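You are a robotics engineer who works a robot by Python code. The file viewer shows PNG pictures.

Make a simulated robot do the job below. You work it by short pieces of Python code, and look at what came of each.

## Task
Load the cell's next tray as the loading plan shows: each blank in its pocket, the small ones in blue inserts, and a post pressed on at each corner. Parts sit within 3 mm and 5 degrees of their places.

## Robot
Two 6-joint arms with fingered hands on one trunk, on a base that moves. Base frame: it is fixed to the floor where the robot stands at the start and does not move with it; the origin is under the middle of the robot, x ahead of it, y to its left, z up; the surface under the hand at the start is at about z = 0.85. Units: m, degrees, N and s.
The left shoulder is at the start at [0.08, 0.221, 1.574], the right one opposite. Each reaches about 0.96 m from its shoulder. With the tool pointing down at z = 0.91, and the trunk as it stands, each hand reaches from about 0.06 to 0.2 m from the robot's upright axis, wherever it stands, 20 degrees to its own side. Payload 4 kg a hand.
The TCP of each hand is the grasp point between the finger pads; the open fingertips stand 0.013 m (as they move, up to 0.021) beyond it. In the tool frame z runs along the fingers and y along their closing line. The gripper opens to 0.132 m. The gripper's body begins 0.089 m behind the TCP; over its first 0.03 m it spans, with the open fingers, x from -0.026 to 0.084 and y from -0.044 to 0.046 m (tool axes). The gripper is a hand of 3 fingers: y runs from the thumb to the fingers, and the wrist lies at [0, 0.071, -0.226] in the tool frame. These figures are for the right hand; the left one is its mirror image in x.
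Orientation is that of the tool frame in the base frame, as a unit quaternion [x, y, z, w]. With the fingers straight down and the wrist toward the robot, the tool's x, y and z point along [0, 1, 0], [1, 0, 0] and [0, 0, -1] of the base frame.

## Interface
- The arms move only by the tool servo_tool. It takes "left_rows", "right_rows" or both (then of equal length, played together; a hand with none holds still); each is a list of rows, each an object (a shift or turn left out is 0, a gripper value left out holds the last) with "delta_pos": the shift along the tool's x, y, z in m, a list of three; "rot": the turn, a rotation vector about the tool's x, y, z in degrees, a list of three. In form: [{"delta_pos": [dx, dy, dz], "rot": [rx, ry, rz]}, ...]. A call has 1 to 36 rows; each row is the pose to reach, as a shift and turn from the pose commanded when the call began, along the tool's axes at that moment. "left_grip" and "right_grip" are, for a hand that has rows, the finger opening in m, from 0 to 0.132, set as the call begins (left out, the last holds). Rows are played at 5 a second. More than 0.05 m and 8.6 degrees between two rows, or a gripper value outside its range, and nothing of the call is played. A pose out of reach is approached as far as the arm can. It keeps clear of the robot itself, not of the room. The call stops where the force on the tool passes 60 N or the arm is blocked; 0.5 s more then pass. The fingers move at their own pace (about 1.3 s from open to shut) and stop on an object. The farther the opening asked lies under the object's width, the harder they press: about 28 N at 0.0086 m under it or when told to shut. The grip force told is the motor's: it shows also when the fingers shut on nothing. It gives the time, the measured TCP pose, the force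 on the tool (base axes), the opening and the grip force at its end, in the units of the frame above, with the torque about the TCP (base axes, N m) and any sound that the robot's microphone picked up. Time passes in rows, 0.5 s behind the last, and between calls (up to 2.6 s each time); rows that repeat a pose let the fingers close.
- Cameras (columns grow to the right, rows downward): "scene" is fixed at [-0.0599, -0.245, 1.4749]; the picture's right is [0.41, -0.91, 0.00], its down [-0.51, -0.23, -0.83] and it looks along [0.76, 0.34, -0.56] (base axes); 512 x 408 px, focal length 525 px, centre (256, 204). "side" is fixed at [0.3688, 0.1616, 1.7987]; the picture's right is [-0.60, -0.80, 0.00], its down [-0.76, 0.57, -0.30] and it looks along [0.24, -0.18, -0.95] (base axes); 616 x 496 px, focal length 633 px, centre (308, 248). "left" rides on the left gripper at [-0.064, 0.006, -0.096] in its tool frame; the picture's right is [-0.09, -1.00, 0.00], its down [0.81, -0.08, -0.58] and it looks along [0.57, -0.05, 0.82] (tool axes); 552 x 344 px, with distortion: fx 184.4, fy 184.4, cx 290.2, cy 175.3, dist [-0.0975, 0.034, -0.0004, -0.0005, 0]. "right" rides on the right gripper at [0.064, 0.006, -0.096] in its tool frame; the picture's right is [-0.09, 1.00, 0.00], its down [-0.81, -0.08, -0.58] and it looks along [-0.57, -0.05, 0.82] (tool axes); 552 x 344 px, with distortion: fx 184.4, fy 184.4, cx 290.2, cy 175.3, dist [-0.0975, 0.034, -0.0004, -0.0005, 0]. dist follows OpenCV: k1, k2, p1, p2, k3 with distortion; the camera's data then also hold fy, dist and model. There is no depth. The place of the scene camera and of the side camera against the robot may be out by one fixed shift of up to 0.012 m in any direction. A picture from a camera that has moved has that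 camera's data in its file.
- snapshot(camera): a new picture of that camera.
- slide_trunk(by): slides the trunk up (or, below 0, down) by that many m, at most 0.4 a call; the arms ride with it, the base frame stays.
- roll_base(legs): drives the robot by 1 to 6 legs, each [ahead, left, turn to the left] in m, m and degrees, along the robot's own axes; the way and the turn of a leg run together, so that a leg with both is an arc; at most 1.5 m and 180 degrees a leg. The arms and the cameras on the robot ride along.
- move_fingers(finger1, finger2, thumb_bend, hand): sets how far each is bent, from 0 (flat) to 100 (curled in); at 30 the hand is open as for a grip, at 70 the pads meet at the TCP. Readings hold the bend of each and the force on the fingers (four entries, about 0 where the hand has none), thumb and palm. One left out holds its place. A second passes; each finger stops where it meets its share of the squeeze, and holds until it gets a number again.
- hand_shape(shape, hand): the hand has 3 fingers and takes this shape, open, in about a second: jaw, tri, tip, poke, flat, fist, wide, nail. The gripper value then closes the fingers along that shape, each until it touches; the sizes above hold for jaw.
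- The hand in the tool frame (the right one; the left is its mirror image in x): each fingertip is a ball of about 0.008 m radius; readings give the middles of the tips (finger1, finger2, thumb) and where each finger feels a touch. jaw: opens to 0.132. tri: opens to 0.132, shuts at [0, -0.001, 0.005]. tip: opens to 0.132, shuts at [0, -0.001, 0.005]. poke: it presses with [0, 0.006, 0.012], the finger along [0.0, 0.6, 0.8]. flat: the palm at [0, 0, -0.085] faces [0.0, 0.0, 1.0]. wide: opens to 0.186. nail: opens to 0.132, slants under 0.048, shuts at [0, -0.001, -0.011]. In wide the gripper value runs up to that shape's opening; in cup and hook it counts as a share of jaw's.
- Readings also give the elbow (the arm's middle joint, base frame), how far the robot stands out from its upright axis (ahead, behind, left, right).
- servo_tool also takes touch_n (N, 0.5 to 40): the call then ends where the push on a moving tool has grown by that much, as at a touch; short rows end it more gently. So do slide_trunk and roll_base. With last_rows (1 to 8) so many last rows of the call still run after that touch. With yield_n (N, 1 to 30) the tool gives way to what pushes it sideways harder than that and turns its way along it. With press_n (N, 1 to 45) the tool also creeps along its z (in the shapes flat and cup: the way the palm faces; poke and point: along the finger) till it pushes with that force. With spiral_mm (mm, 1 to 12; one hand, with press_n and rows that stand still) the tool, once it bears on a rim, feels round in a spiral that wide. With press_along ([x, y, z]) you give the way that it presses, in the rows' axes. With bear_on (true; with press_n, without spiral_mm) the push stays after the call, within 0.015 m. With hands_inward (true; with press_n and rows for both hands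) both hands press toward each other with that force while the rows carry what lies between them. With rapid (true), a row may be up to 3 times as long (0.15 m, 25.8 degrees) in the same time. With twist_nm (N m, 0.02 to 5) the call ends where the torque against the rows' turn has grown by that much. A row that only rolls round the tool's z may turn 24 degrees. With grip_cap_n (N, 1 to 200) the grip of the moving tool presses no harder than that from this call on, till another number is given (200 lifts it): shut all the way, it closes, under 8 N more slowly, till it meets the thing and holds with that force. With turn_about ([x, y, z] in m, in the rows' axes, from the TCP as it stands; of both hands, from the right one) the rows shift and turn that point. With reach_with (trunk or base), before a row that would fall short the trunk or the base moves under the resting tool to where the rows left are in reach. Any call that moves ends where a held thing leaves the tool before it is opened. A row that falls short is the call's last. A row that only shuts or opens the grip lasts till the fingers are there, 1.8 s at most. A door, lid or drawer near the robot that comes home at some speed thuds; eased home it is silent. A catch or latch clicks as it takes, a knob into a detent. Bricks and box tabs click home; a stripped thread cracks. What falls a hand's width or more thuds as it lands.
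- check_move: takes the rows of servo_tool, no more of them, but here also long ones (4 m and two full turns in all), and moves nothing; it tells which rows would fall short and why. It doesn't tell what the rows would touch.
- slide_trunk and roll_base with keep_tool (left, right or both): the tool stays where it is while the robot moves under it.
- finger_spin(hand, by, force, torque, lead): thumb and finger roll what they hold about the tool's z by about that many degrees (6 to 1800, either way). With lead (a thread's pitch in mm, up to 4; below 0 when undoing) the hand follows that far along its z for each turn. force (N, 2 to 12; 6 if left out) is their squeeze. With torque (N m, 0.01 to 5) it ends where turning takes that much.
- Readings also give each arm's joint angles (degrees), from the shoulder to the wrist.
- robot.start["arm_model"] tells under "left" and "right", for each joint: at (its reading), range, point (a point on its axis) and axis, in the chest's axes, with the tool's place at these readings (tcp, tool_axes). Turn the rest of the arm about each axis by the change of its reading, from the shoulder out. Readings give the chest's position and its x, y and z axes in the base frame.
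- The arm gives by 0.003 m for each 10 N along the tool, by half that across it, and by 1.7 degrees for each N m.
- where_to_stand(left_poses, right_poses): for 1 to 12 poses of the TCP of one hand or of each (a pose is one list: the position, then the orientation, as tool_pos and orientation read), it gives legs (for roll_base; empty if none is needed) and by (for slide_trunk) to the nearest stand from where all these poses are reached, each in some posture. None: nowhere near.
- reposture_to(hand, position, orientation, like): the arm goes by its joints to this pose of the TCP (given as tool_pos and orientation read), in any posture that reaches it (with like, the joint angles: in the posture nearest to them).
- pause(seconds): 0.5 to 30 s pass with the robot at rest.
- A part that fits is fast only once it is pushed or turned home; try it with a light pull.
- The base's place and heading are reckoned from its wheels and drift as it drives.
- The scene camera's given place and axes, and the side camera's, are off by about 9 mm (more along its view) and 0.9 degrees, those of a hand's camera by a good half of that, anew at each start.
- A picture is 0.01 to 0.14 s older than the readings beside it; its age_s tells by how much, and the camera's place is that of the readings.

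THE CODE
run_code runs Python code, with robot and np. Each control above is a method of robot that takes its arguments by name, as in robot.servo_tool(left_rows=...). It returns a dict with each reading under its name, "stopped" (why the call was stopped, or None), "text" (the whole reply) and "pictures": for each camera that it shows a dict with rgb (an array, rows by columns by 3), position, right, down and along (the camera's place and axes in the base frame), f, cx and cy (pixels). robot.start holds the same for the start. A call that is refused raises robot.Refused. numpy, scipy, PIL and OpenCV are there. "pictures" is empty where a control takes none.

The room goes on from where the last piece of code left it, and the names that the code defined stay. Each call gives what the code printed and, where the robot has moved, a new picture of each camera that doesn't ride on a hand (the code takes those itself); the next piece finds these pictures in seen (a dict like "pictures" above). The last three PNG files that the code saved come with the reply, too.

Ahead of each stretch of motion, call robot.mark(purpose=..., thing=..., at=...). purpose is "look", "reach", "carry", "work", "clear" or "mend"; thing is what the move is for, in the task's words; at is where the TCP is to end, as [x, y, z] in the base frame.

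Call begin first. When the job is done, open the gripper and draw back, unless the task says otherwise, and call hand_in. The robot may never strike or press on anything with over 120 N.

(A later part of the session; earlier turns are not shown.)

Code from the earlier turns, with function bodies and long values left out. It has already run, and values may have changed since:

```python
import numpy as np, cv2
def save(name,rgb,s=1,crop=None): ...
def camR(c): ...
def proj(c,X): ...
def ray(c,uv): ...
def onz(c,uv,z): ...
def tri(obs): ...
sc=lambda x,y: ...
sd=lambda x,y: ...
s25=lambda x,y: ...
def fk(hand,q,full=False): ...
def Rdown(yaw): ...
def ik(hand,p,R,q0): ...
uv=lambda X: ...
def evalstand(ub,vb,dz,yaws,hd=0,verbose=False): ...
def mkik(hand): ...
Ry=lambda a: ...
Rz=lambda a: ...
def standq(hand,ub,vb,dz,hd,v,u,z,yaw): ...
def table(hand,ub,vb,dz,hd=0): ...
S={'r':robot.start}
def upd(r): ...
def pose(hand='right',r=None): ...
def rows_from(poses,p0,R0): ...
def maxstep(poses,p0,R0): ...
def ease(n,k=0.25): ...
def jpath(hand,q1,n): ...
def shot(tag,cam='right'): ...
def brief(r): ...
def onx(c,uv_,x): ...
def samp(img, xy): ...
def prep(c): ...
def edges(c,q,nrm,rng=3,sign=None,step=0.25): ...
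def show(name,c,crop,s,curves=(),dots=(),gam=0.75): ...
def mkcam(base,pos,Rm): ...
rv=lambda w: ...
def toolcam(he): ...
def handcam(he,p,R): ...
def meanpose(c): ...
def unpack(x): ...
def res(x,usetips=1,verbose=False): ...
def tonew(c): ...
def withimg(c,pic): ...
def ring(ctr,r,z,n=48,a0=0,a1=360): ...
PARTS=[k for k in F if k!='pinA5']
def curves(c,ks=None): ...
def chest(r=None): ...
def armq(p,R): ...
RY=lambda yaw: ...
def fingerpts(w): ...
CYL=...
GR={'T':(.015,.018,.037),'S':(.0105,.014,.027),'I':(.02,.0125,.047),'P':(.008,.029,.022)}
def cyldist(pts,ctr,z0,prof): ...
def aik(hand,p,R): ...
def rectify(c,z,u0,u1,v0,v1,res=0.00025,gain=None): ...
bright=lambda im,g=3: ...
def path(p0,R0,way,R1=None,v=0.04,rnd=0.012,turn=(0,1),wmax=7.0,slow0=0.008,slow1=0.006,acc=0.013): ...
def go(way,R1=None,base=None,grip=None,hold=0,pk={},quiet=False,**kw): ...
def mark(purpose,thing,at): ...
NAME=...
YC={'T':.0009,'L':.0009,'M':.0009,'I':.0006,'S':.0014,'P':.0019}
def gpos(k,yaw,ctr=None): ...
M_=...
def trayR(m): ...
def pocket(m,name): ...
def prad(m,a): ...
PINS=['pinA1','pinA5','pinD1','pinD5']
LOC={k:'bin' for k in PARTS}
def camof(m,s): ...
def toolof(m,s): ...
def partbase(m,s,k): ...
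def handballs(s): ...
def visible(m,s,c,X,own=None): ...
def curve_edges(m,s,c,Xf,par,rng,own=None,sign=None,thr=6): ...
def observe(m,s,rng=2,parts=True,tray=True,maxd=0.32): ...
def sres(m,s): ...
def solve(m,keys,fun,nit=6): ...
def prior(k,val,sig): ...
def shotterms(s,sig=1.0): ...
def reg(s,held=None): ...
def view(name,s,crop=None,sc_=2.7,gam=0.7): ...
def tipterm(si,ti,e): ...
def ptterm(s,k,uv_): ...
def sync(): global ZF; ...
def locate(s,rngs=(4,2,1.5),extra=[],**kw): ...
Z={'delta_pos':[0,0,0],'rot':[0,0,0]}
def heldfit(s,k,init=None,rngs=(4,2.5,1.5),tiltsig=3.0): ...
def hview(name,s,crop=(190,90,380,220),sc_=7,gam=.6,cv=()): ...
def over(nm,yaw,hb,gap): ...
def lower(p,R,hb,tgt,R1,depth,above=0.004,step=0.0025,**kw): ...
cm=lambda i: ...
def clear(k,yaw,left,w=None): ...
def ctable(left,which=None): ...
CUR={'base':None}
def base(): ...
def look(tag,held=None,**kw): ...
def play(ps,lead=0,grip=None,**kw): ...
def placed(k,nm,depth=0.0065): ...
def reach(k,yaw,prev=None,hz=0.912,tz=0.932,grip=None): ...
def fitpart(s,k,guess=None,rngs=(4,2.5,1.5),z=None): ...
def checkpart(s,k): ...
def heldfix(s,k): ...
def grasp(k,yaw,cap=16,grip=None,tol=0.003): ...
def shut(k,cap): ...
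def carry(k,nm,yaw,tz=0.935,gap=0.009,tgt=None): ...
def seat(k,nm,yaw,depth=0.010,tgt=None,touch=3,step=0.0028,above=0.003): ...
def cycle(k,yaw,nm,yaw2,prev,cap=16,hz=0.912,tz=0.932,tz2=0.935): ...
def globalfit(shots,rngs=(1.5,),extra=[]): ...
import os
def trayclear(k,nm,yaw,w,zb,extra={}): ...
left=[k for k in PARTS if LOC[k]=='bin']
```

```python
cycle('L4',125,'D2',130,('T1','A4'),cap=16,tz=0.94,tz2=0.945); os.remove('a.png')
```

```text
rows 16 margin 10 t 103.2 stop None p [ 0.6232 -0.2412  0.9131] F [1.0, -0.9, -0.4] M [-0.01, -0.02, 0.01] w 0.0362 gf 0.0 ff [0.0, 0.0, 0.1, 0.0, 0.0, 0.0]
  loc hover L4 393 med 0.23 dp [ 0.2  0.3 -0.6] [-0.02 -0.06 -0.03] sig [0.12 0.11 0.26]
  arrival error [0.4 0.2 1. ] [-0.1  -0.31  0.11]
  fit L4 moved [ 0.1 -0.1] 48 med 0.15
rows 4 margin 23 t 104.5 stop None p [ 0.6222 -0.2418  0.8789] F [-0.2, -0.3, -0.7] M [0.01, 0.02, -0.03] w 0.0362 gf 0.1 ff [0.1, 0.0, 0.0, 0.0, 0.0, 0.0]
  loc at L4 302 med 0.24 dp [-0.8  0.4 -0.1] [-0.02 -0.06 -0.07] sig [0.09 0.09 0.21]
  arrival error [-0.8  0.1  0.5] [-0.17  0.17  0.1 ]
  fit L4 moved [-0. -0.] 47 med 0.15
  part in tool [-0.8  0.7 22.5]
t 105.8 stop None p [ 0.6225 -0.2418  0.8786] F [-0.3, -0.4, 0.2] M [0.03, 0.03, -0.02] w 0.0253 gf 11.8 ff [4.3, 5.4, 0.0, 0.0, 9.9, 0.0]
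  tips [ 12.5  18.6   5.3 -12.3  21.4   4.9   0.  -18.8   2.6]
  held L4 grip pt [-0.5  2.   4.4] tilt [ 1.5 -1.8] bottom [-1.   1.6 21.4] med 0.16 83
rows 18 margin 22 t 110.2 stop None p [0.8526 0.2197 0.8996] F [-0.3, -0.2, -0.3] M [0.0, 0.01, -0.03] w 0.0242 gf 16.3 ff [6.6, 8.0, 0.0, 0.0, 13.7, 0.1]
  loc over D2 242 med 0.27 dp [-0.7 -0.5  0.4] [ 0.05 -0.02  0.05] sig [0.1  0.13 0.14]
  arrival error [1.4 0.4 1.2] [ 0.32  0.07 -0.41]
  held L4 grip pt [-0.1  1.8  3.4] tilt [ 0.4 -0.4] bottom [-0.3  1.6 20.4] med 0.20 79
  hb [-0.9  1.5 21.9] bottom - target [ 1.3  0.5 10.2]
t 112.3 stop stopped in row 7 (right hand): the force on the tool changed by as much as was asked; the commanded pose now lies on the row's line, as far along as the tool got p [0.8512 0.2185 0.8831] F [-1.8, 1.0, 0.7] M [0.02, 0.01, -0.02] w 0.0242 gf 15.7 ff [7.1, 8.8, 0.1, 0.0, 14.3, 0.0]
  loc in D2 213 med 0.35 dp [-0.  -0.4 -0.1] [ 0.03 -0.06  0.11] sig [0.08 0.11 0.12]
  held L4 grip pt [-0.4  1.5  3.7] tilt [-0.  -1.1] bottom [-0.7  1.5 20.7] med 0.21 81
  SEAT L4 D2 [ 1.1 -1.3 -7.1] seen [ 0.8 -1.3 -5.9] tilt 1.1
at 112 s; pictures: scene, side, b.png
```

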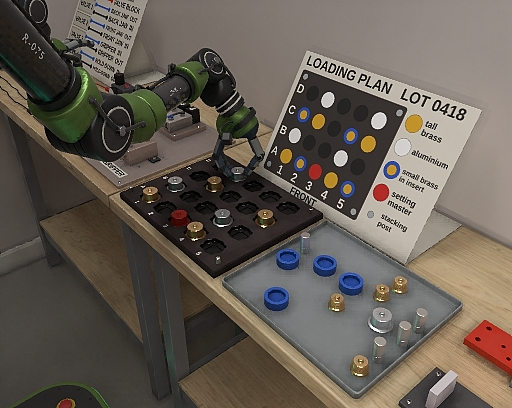

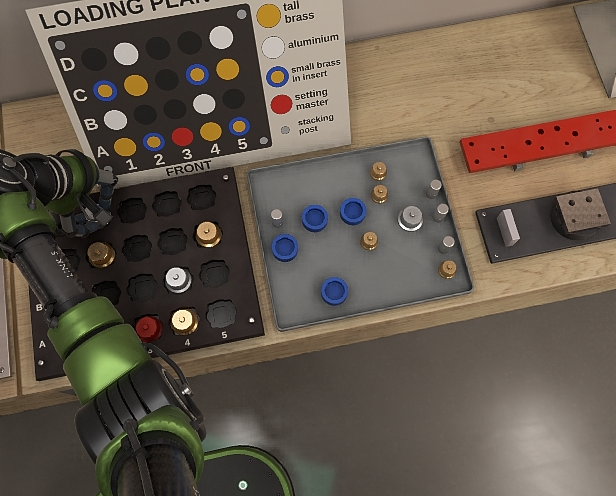

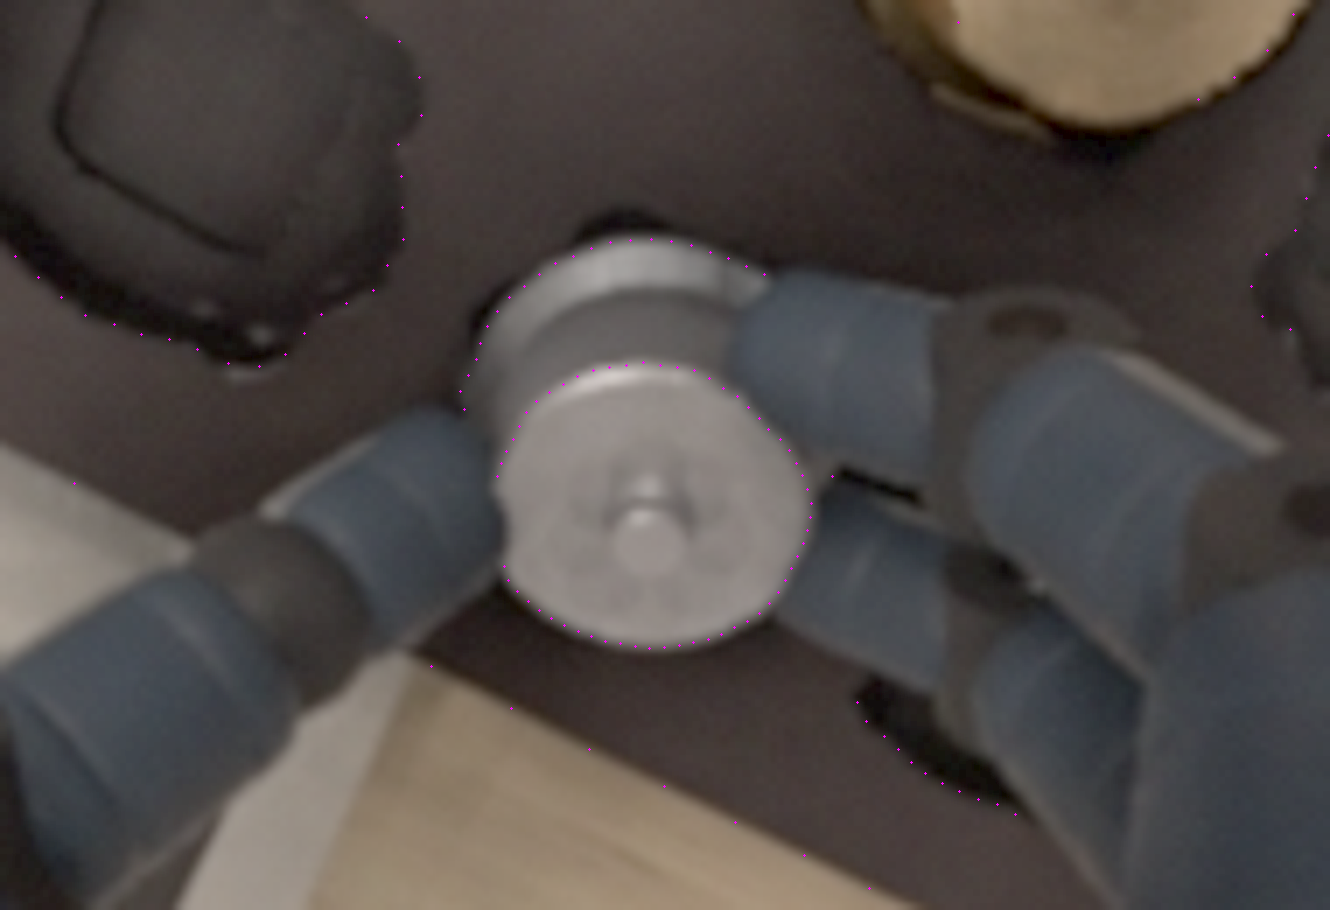

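```python
def bestpath(p0,R0,way,R1,**kw):
    best=None
    for turn in [(.15,.85),(.3,.92),(.08,.7),(.45,.93),(.08,.55)]:
        ps=path(p0,R0,way,R1,turn=turn,**kw); mm=min(armq(p,R)[1] for p,R in ps)
        sc_=min(mm,7)-0.3*len(ps)
        if best is None or sc_>best[0]+.01: best=(sc_,ps)
    return best[1]
def reach(k,yaw,prev=None,hz=0.912,tz=0.937,grip=None):
    p0,R0=base(); g=gpos(k,yaw); w=grip or GR[k[0]][2]
    ps=bestpath(p0,R0,[np.r_[p0[:2],tz],np.r_[g[:2],tz],np.r_[g[:2],hz]],RY(yaw),rnd=0.010)
    mark('reach',NAME[k[0]],g)
    r=play(ps,lead=1 if prev else 0,grip=w)
    if prev: placed(*prev)
    assert not r['stopped']
    return look('hover '+k)
def carry(k,nm,yaw,tz=0.935,gap=0.009,tgt=None):
    p0,R0=base(); hb=CUR['hb']; t=pocket(M_,nm) if tgt is None else tgt
    e=t+[0,0,gap]-RY(yaw)@hb
    mark('carry',NAME[k[0]],e-[0,0,gap+0.007])
    r=play(bestpath(p0,R0,[np.r_[p0[:2],tz],np.r_[e[:2],tz],e],RY(yaw),rnd=0.010,slow1=0.005,acc=0.011))
    assert not r['stopped'] and r['right_grasp_force']>5
    s,p,R=look('over '+nm,k); heldfit(s,k); hb=CUR['hb']=heldfix(s,k)
    print('  hb',(hb*1000).round(1),'bottom - target',((p+R@hb-t)*1000).round(1)); return s,p,R
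s,p,R=reach('L3',47,prev=('L4','D2'),hz=0.917,tz=0.942); checkpart(s,'L3'); view('a.png',s)
```

```text
rows 22 margin 6 t 118.1 stop None p [ 0.5494 -0.1796  0.9174] F [-0.3, -0.4, 0.6] M [0.02, 0.0, 0.04] w 0.0363 gf 0.0 ff [0.0, 0.1, 0.0, 0.1, 0.0, 0.0]
  loc hover L3 346 med 0.17 dp [1.1 0.5 0.1] [-0.01 -0.04 -0.  ] sig [0.13 0.12 0.15]
  arrival error [-0.6 -0.7  0.8] [-0.   -0.05  0.17]
  fit L3 moved [ 0.1 -0.1] 47 med 0.17
at 118 s; pictures: scene, side, a.png
```

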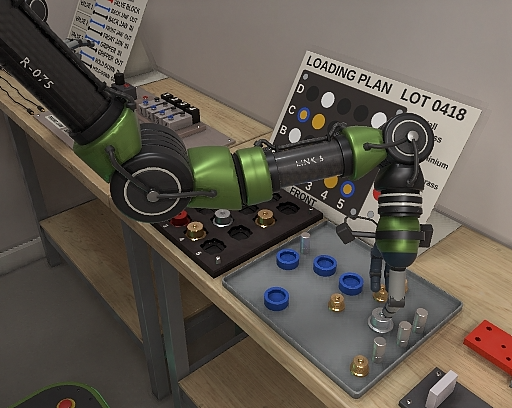

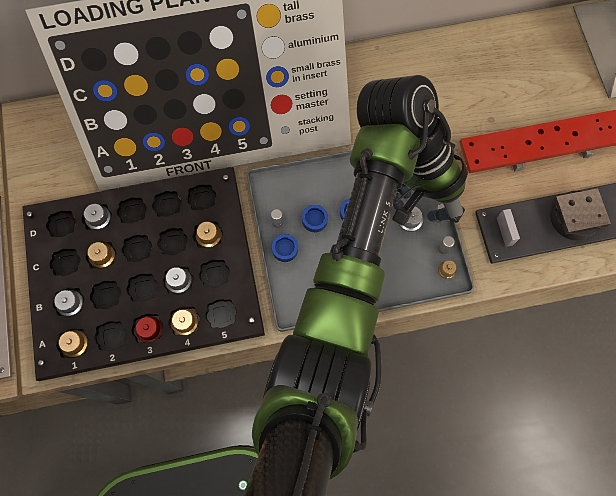

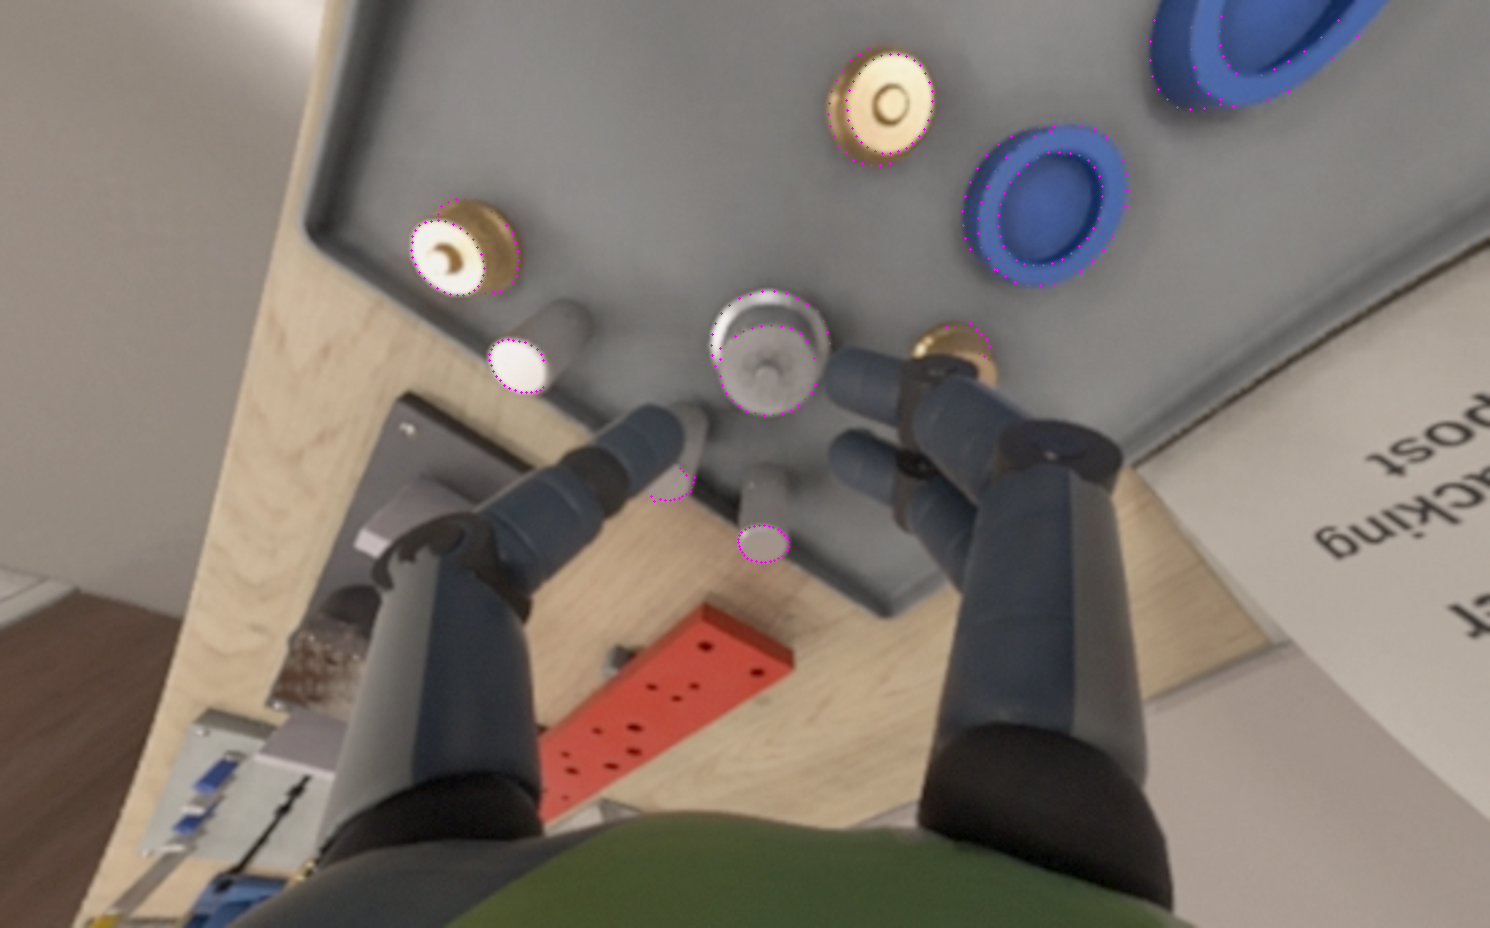

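```python
def finish(k,nm,yaw2,tz2=0.943):
    s,p,R=carry(k,nm,yaw2,tz=tz2); view('a.png',s,gam=.55)
    tilt=np.degrees(np.arccos((R@s['hQ'])[2,2])); assert tilt<5.5 and abs(s['hb'][2]-CUR['rel'][2])<0.004,'tilted or slipped'
    s,e=seat(k,nm,yaw2); hview('b.png',s)
    assert e[2]<-0.005,'not down'
grasp('L3',47,16); finish('L3','D5',95,0.946)
```

```text
rows 4 margin 12 t 119.3 stop None p [ 0.552  -0.1786  0.8788] F [0.3, 0.5, -0.4] M [-0.01, 0.0, 0.0] w 0.0363 gf 0.0 ff [0.0, 0.0, 0.0, 0.0, 0.0, 0.0]
  loc at L3 328 med 0.23 dp [-0.   0.1 -1.1] [ 0.01 -0.01  0.02] sig [0.08 0.06 0.09]
  arrival error [ 1.4 -0.6 -0.5] [ 0.06 -0.06  0.23]
  fit L3 moved [-0. -0.] 47 med 0.21
  part in tool [ 1.1 -0.2 21.5]
t 120.5 stop None p [ 0.5518 -0.1786  0.8785] F [0.0, 0.5, -0.2] M [-0.01, -0.01, -0.01] w 0.0257 gf 16.2 ff [6.2, 7.5, 0.0, 0.0, 13.8, 0.0]
  tips [ 11.9  20.4   5.  -12.3  17.4   4.9   0.1 -19.1   2.8]
  held L3 grip pt [0.6 0.9 4.2] tilt [1.7 1.4] bottom [ 1.   0.4 21.2] med 0.17 85
rows 15 margin 9 t 124.8 stop None p [0.7819 0.0686 0.8983] F [-1.5, 0.1, -0.5] M [-0.05, -0.02, -0.03] w 0.0257 gf 16.0 ff [7.4, 7.9, 0.1, 0.0, 14.4, 0.0]
  loc over D5 251 med 0.33 dp [ 0.4  0.1 -0.8] [-0.06 -0.03 -0.03] sig [0.09 0.11 0.12]
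  arrival error [ 1.5 -0.1 -1.5] [-0.36 -0.08 -0.28]
  held L3 grip pt [1.4 0.6 2.9] tilt [ 0.4 -0.2] bottom [ 1.3  0.5 19.9] med 0.23 87
  hb [ 0.9  0.4 20.9] bottom - target [ 1.7 -0.3  7.5]
t 127.0 stop stopped in row 7 (right hand): the force on the tool changed by as much as was asked; the commanded pose now lies on the row's line, as far along as the tool got p [0.78   0.0677 0.8812] F [-0.2, 1.3, 1.5] M [0.01, -0.03, 0.0] w 0.0256 gf 16.2 ff [7.9, 8.4, 0.0, 0.1, 15.0, 0.0]
  loc in D5 179 med 0.37 dp [0.1 0.3 0.3] [-0.05 -0.04 -0.12] sig [0.1  0.1  0.14]
  held L3 grip pt [1.1 0.6 3. ] tilt [ 0.5 -1.5] bottom [ 0.7  0.4 20. ] med 0.23 85
  SEAT L3 D5 [-0.5 -1.1 -7.4] seen [-0.3 -1.2 -6.5] tilt 1.3
at 127 s; pictures: scene, side, a.png, b.png
```

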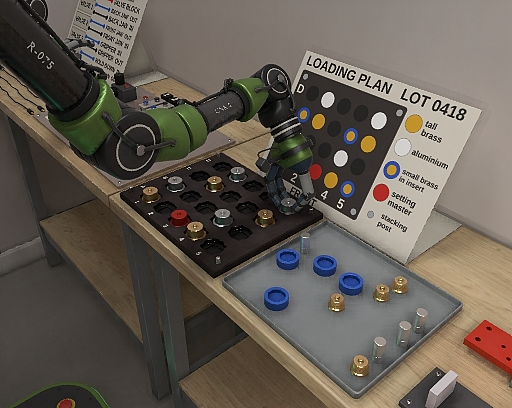

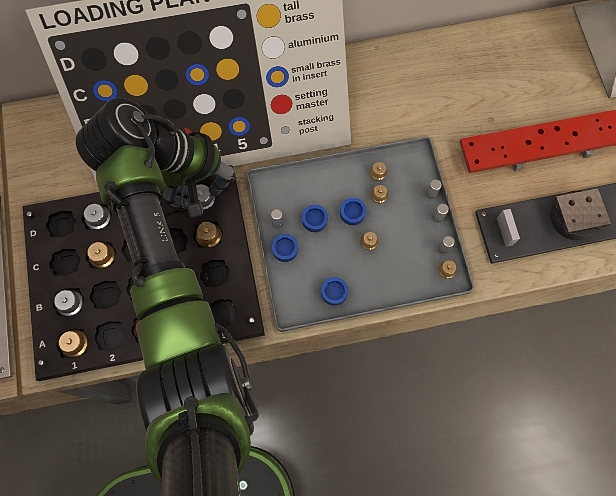

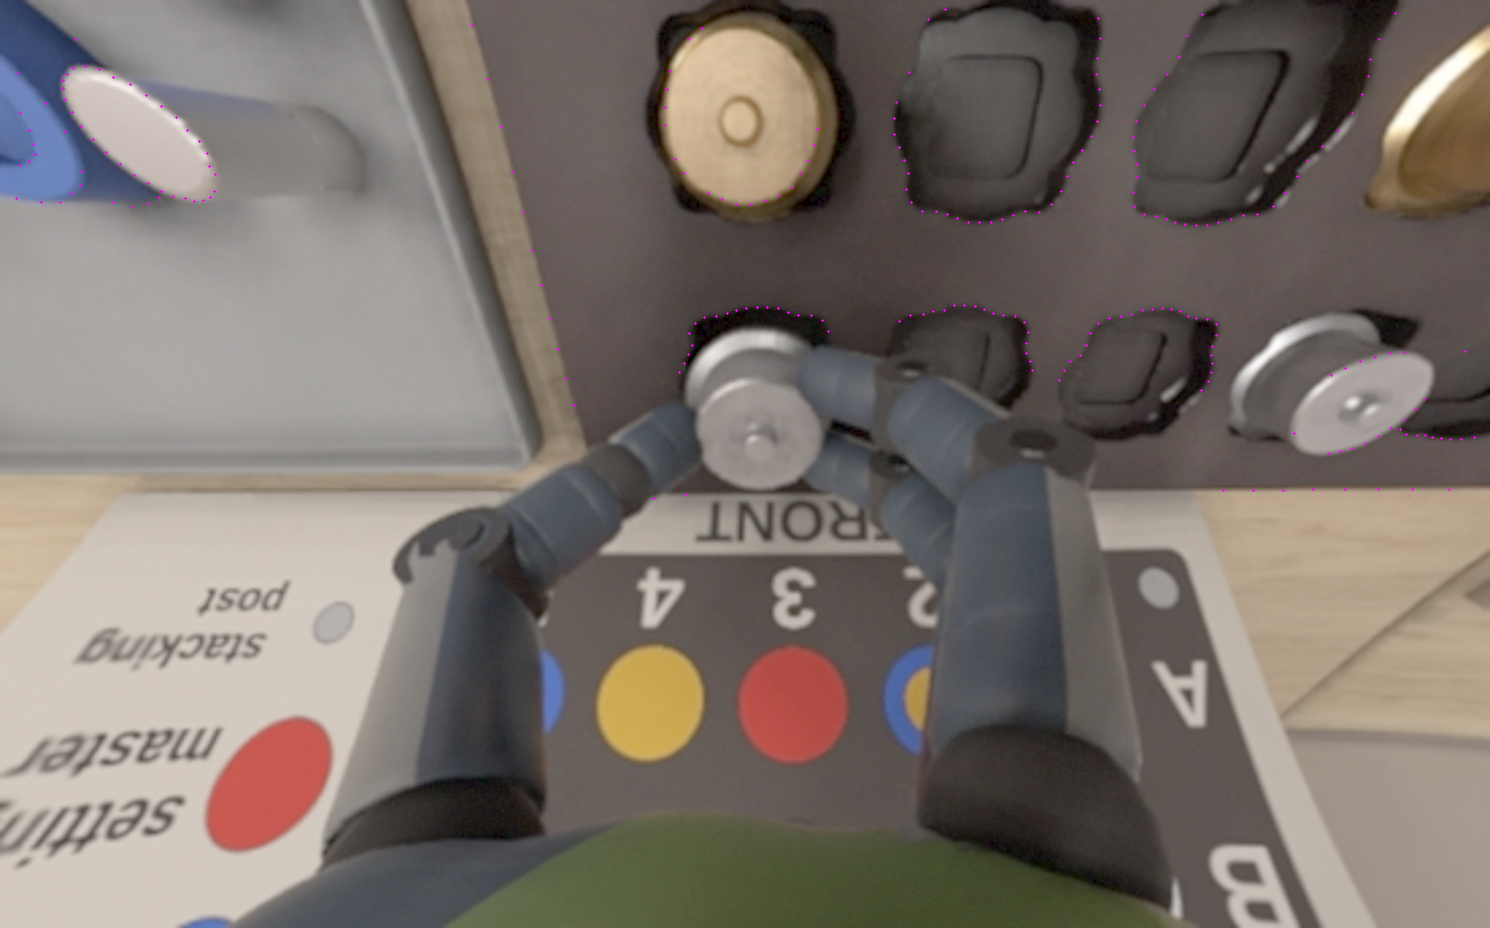

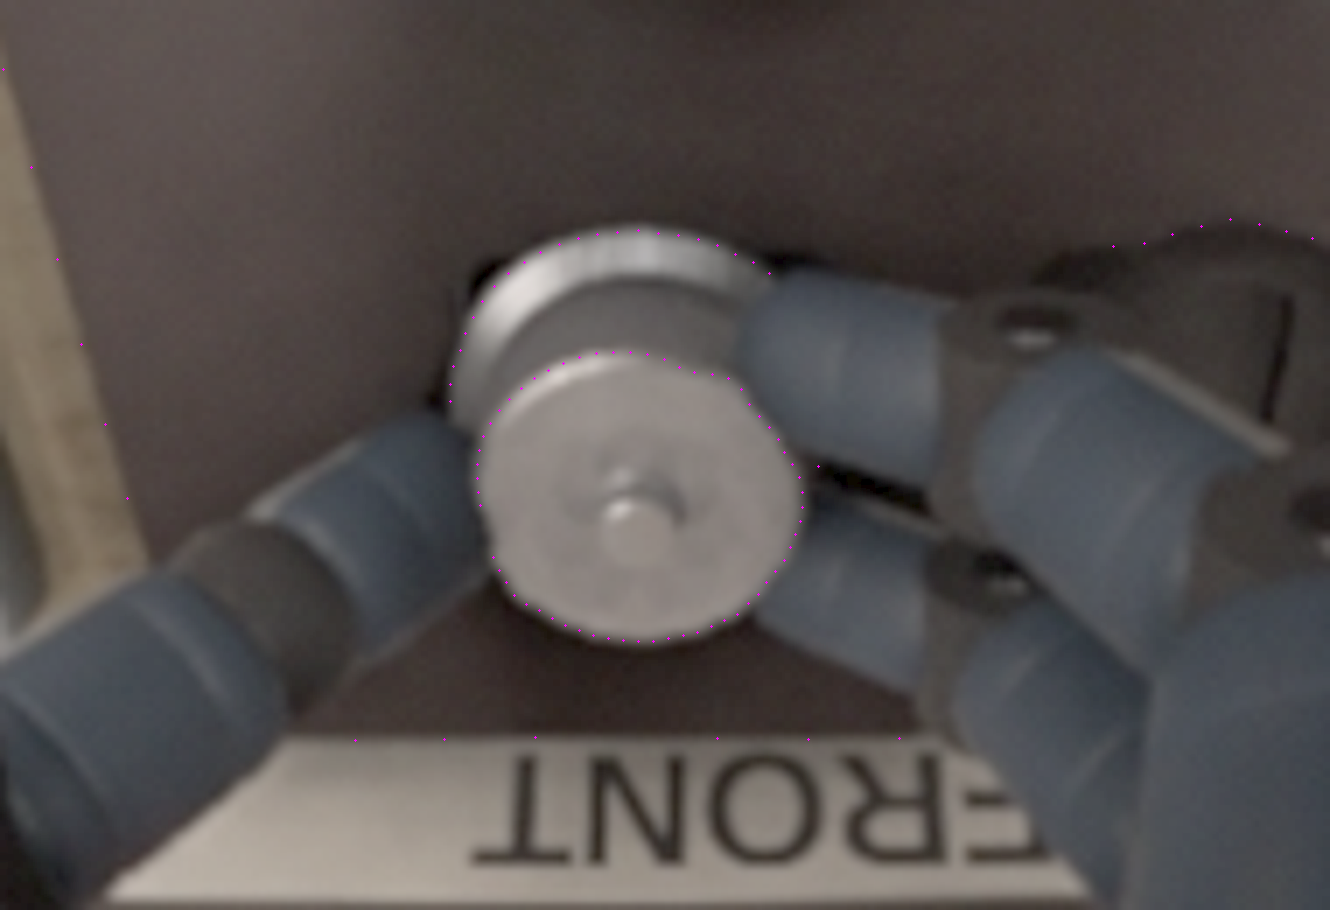

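```python
GR['I']=(.02065,.0115,.046); CYL['I']=[(.02065,0,.015)]; CYL['S']=[(.014,0,.005),(.0105,0,.0185),(.003,0,.0215)]; CYL['P']=[(.0087,0,.038)]
GR['S']=(.0105,.0145,.026)
left=[k for k in PARTS if LOC[k]=='bin']
ctable(left,['I4','I2','I3','I1','S1','S2','S3','S4'])
ctable([k for k in left if k!='I2'],['I3','I1']); ctable([k for k in left if k!='I3'],['I2']); ctable([k for k in left if k[0]!='I'],['S1','S2','S3','S4'])
print(['%d:%.1f/%s/%.0f'%(y,*clear('I1',y,['P1'])) for y in range(140,168,4)])
for nm in ['C1','A2','C4','A5']: print(nm,[trayclear('I1',nm,y,.046,-.003,{'L3':'D5'}) for y in range(110,171,10)])
```

```text
40       50       60       70       80       90      100      110      120      130      140      150      160
I4          .        .        .    19/wa    25/wa    19/wa    14/wa     9/wa     6/wa     3/wa     1/wa        .        .
I2          .        .    -5/P1    -7/P1    -4/P1    -6/P1    -7/P1    -2/P1     3/I1     3/I1     1/I1     2/I1        .
I3          .     1/I2    -2/I2    -3/I2    -3/I2    -0/I2    -3/I2    -5/S2    -4/S2    -1/S2     6/S2        .        .
I1          .        .        .    -5/wa    -5/wa    -4/wa    -5/wa    -5/wa    -5/wa    -4/wa    -2/wa     0/wa        .
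S1          .    10/wa    12/wa    14/wa    14/S2    10/S2     7/S2     4/S2    -0/S2    -4/S2    -5/S2        .        .
S2       0/S1     4/S1     4/I3     1/I3    -0/I3    -1/I3    -0/I3     1/I3     1/I3    -1/I3    -1/I3        .        .
S3          .        .     2/I3     5/I3     8/I3    12/I3    15/I3    19/I3    23/I3    21/I3    16/I3        .     7/I3
S4      -4/P4     0/P4     0/wa    -1/wa    -1/wa    -2/wa    -1/wa    -1/wa     0/wa        .        .    -3/P4    -9/P4
           40       50       60       70       80       90      100      110      120      130      140      150      160
I3          .    12/S3    17/S3    17/S2    11/S2     4/S2    -2/S2    -5/S2    -4/S2    -1/S2     6/S2        .        .
I1          .        .        .    -5/wa    -5/wa    -4/wa    -5/wa    -5/wa    -5/wa    -4/wa    -2/wa     0/wa        .
           40       50       60       70       80       90      100      110      120      130      140      150      160
I2          .        .    -5/P1    -7/P1    -4/P1    -6/P1    -7/P1    -2/P1     3/I1     3/I1     1/I1     2/I1        .
           40       50       60       70       80       90      100      110      120      130      140      150      160
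S1          .    10/wa    12/wa    14/wa    14/S2    10/S2     7/S2     4/S2    -0/S2    -4/S2    -5/S2        .        .
S2       0/S1     4/S1     8/S1    11/S1    14/S1    18/S1    18/S1    15/S1    11/S1     7/S1     1/S1        .        .
S3          .        .    49/S2    47/P4    47/P4    49/P3    48/P3    42/S2    36/S2    30/S2    26/S2        .    23/S2
S4      -4/P4     0/P4     0/wa    -1/wa    -1/wa    -2/wa    -1/wa    -1/wa     0/wa        .        .    -3/P4    -9/P4
['140:-2.5/wall/19', '144:-1.5/wall/19', '148:-0.3/wall/15', '152:0.9/wall/10', '156:2.4/wall/5', '160:1.3/P1/1', '164:-1.9/P1/-4']
C1 ['110:-1/C2/8', '120:5/C2/14', '130:12/C2/19', '140:8/B1/25', '150:3/B1/30', '160:0/B1/35', '170:1/B1/34']
A2 ['110:-6/A1/-1', '120:-4/A1/5', '130:1/A1/12', '140:7/A1/17', '150:11/A1/15', '160:16/A1/13', '170:21/A1/12']
C4 ['110:-1/C5/15', '120:5/C5/21', '130:12/C5/26', '140:8/B4/29', '150:3/B4/27', '160:0/B4/25', '170:1/B4/14']
A5 ['110:-6/A4/11', '120:-4/A4/9', '130:1/A4/7', '140:7/A4/6', '150:11/A4/5', '160:16/A4/4', '170:21/A4/3']
at 127 s; pictures: none, as the robot has not moved
```

```python
print(trayclear('L3','D5',95,.046,-.007))
s,p,R=reach('I4',105,prev=('L3','D5'),hz=0.902,tz=0.937); checkpart(s,'I4')
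s2=grasp('I4',105,10); hview('b.png',s2)
```

```text
95:7/pinD5/14
rows 11 margin 13 t 130.9 stop None p [ 0.5285 -0.0089  0.9018] F [-0.1, -0.1, -0.4] M [-0.01, 0.03, 0.01] w 0.045 gf 0.1 ff [0.0, 0.1, 0.1, 0.0, 0.0, 0.1]
  loc hover I4 586 med 0.21 dp [ 0.9 -0.4 -0.2] [-0.04  0.01  0.1 ] sig [0.1  0.11 0.09]
  arrival error [-0.6 -0.8 -0.1] [ 0.2  -0.18  0.36]
  fit I4 moved [-0.  0.] 76 med 0.16
rows 4 margin 19 t 132.3 stop None p [ 0.5313 -0.0089  0.8721] F [0.6, -0.5, 0.2] M [0.02, 0.01, -0.01] w 0.045 gf 0.1 ff [0.1, 0.0, 0.1, 0.1, 0.1, 0.0]
  loc at I4 510 med 0.22 dp [-0.6  0.1  0.4] [-0.02 -0.01 -0.01] sig [0.09 0.1  0.09]
  arrival error [ 0.7 -0.6 -0.1] [-0.08  0.28 -0.15]
  fit I4 moved [-0.1 -0.1] 74 med 0.18
  part in tool [ 0.8  1.1 16.4]
t 133.4 stop None p [ 0.5312 -0.009   0.8719] F [0.1, 0.5, 0.7] M [0.0, 0.02, -0.01] w 0.0328 gf 8.7 ff [4.7, 3.5, 0.0, 0.0, 8.0, 0.1]
  tips [ 12.   25.    6.  -12.6  26.1   5.5   0.1 -25.7   4. ]
  held I4 grip pt [0.3 1.7 4.7] tilt [-0.1 -1.9] bottom [-0.   1.7 16.2] med 0.14 141
at 133 s; pictures: scene, side, b.png
```

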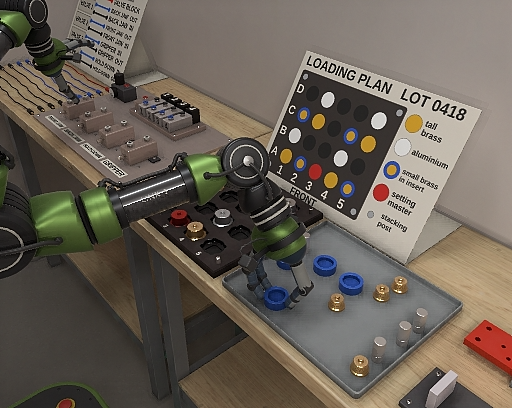

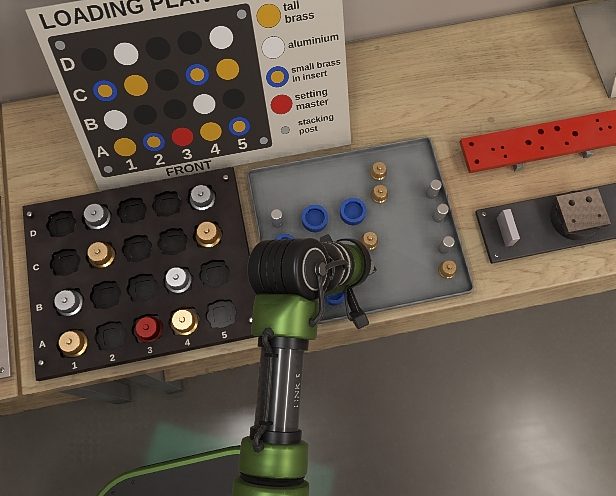

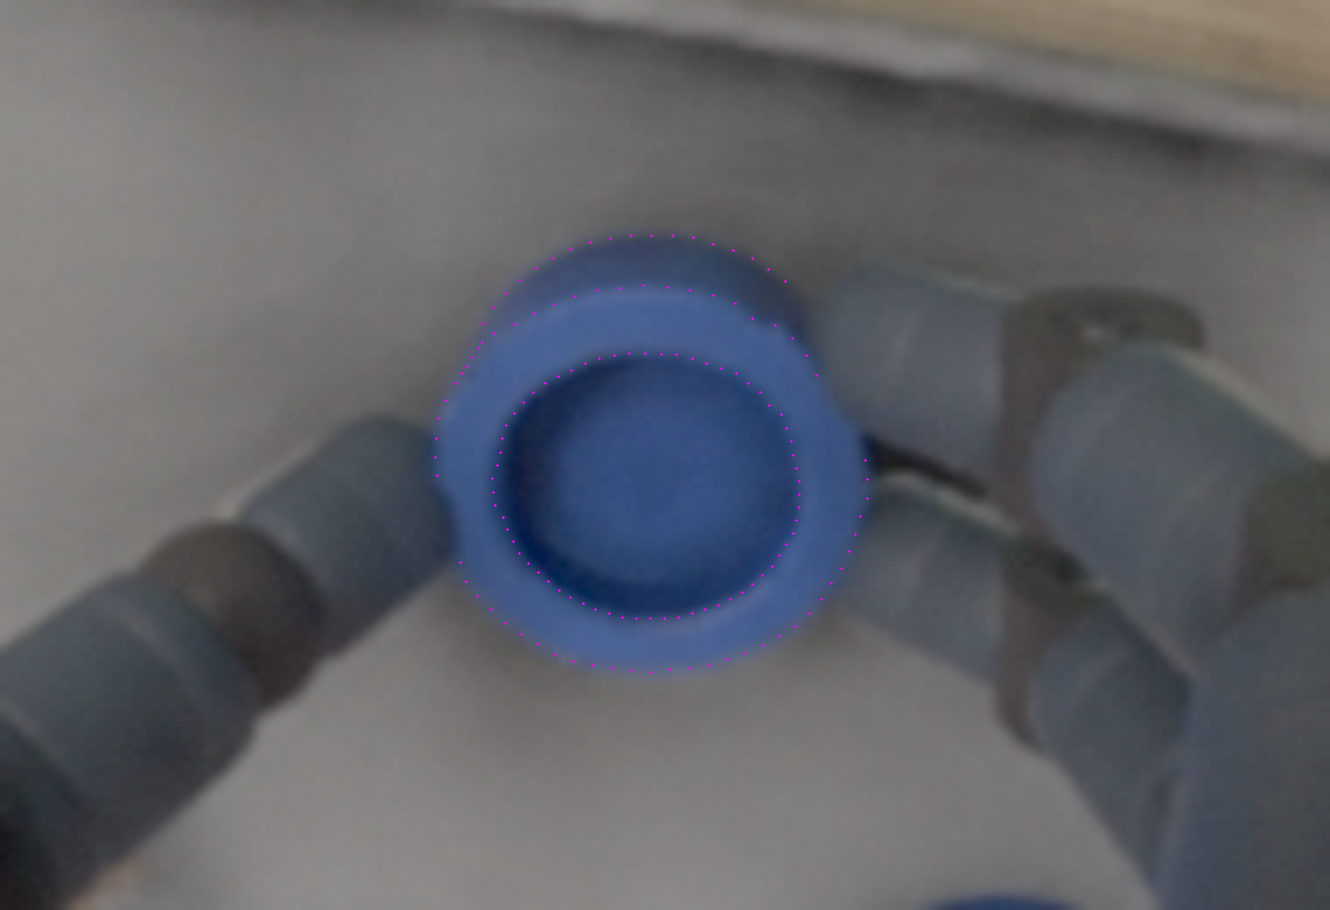

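```python
s,p,R=carry('I4','A2',146,tz=0.935); view('a.png',s,gam=.55)
s,e=seat('I4','A2',146,depth=0.006,step=0.0022,touch=2.5); hview('b.png',s); print(S['r']['right_fingertips'],S['r']['right_touch'])
```

```text
rows 14 margin 9 t 136.8 stop None p [0.6783 0.3019 0.8936] F [-1.1, -0.7, -0.6] M [-0.02, 0.01, 0.0] w 0.0328 gf 10.0 ff [5.8, 4.6, 0.1, 0.0, 9.9, 0.0]
  loc over A2 446 med 0.27 dp [-0.2  0.5 -0.4] [ 0.07 -0.02 -0.02] sig [0.13 0.13 0.15]
  arrival error [0.2 0.6 0.4] [-0.04 -0.35  0.08]
  held I4 grip pt [0.6 1.6 3.8] tilt [ 0.9 -0.3] bottom [ 0.5  1.4 15.3] med 0.19 137
  hb [ 0.4  1.4 15.8] bottom - target [0.4 0.3 9.4]
t 138.7 stop stopped in row 7 (right hand): the force on the tool changed by as much as was asked; the commanded pose now lies on the row's line, as far along as the tool got p [0.6779 0.3011 0.8823] F [-0.1, 0.0, -0.5] M [-0.02, 0.01, -0.02] w 0.033 gf 10.1 ff [5.9, 4.6, 0.0, 0.1, 10.1, 0.0]
  loc in A2 407 med 0.29 dp [-0.5 -0.   0.4] [-0.05 -0.01 -0.07] sig [0.15 0.14 0.16]
  held I4 grip pt [0.4 1.6 4.1] tilt [ 0.4 -0.9] bottom [ 0.2  1.5 15.6] med 0.21 139
  SEAT I4 A2 [-0.4 -0.4 -1.1] seen [-0.2 -0.1 -0.9] tilt 0.8
[[0.0123, 0.025, 0.0049], [-0.0126, 0.0261, 0.0055], [0.0003, -0.0245, 0.0036]] [[0.0094, 0.0206, 0.005], [-0.0081, 0.021, 0.004], [-0.001, -0.018, 0.0036]]
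at 139 s; pictures: scene, side, a.png, b.png
```

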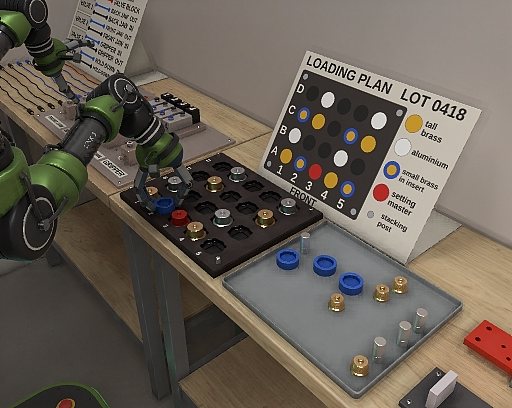

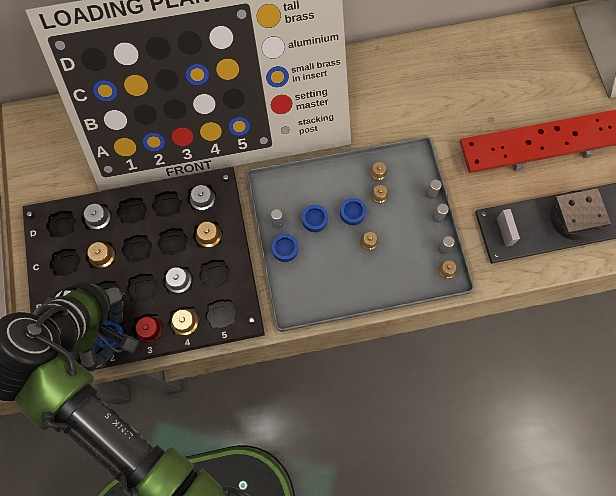

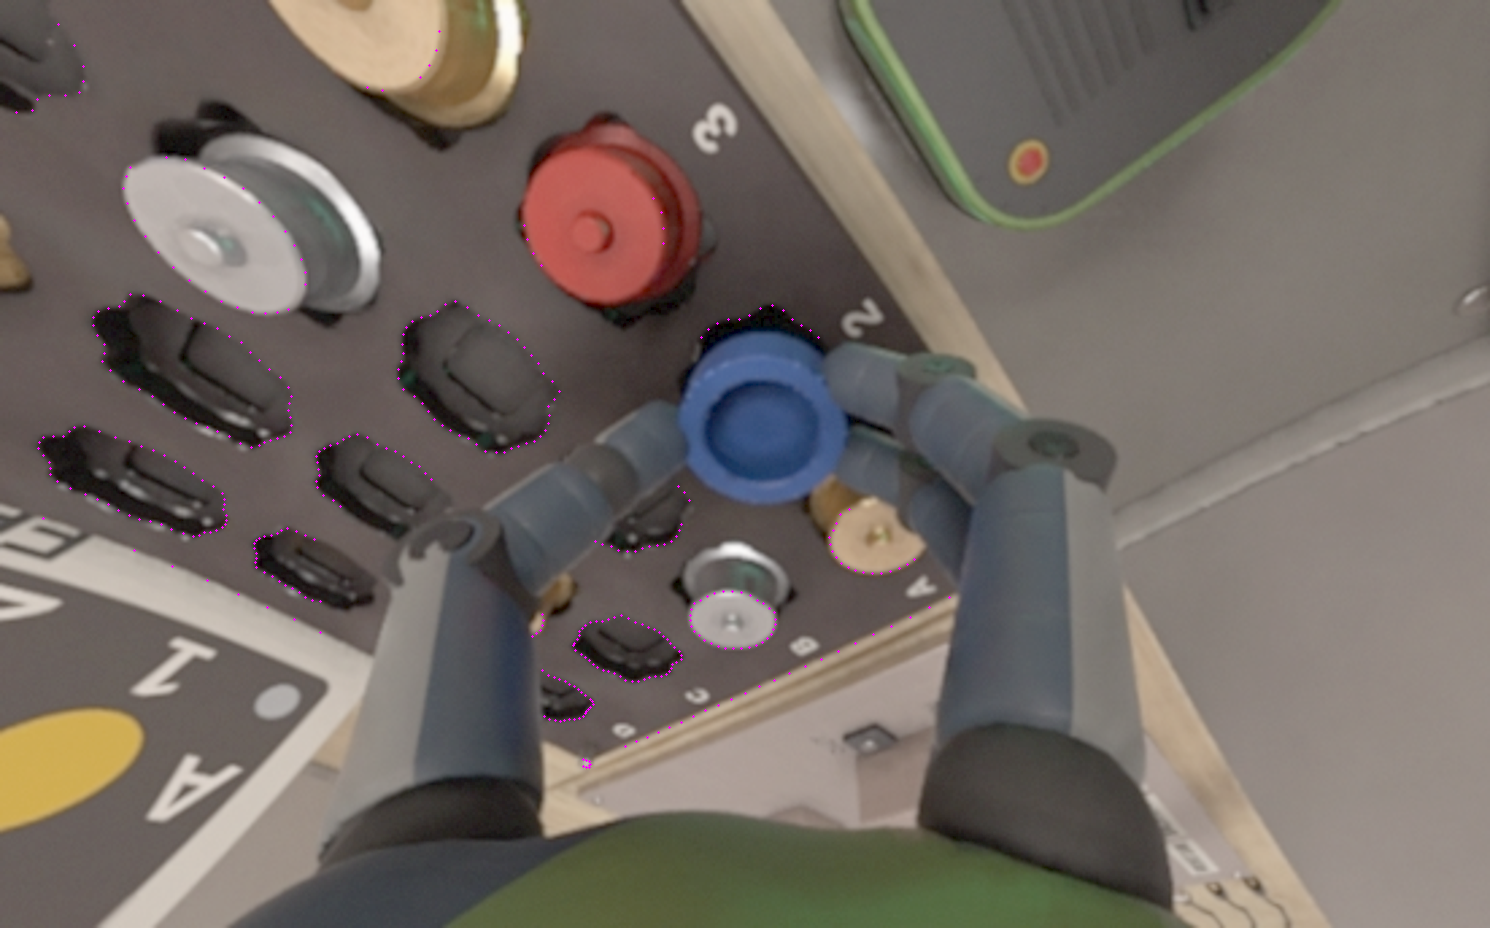

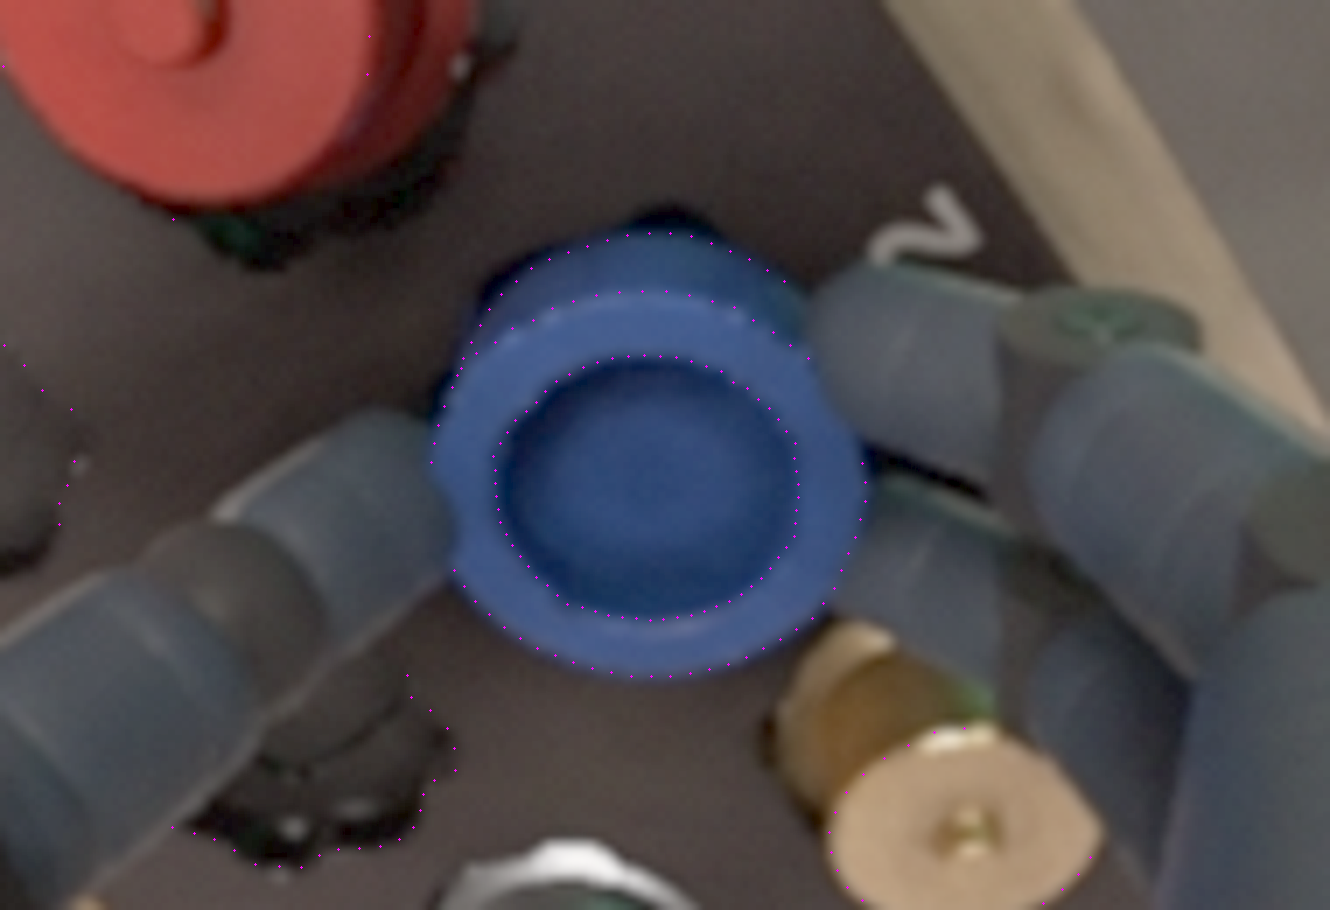

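```python
def release(k,nm,w,tgt=None):
    p,R=base(); mark('clear',NAME[k[0]],p)
    r=upd(robot.servo_tool(right_rows=[Z],right_grip=w)); brief(r)
    s=reg(shot('let go '+nm),k); p,R=locate(s); CUR['base']=(p,R); t=pocket(M_,nm) if tgt is None else tgt
    R_,h,_=GR[k[0]]; x=R.T@(t+[0,0,h-.006]-p)
    hb,Q=freefit(s,k,x); print('  RESTS',((p+R@hb-t)*1000).round(1),'tilt %.1f'%np.degrees(np.arccos((R@Q)[2,2]))); return s
import inspect
def freefit(s,k,x):
    global prior
    keep=prior
    def loose(key,val,sig): return keep(key,np.r_[x,0,0],[.003,.003,.005,.1,.1])
    prior=loose
    try: out=heldfit(s,k,init=np.r_[x,0,0],rngs=(4,3,2,1.5))
    finally: prior=keep
    return out
s=release('I4','A2',0.046); hview('b.png',s)
```

```text
t 140.0 stop None p [0.6777 0.3024 0.8829] F [-0.3, 0.0, 0.3] M [-0.02, 0.01, -0.02] w 0.0476 gf 0.0 ff [0.1, 0.2, 0.0, 0.1, 0.3, 0.0]
  loc let go A2 406 med 0.28 dp [-0.5 -0.3 -0. ] [-0.04 -0.01 -0.07] sig [0.15 0.14 0.15]
  held I4 grip pt [0.2 1.2 9.6] tilt [ 0.7 -1. ] bottom [-0.   1.1 21.1] med 0.19 147
  RESTS [-0.1  0.3 -6.7] tilt 1.0
at 140 s; pictures: scene, side, b.png
```

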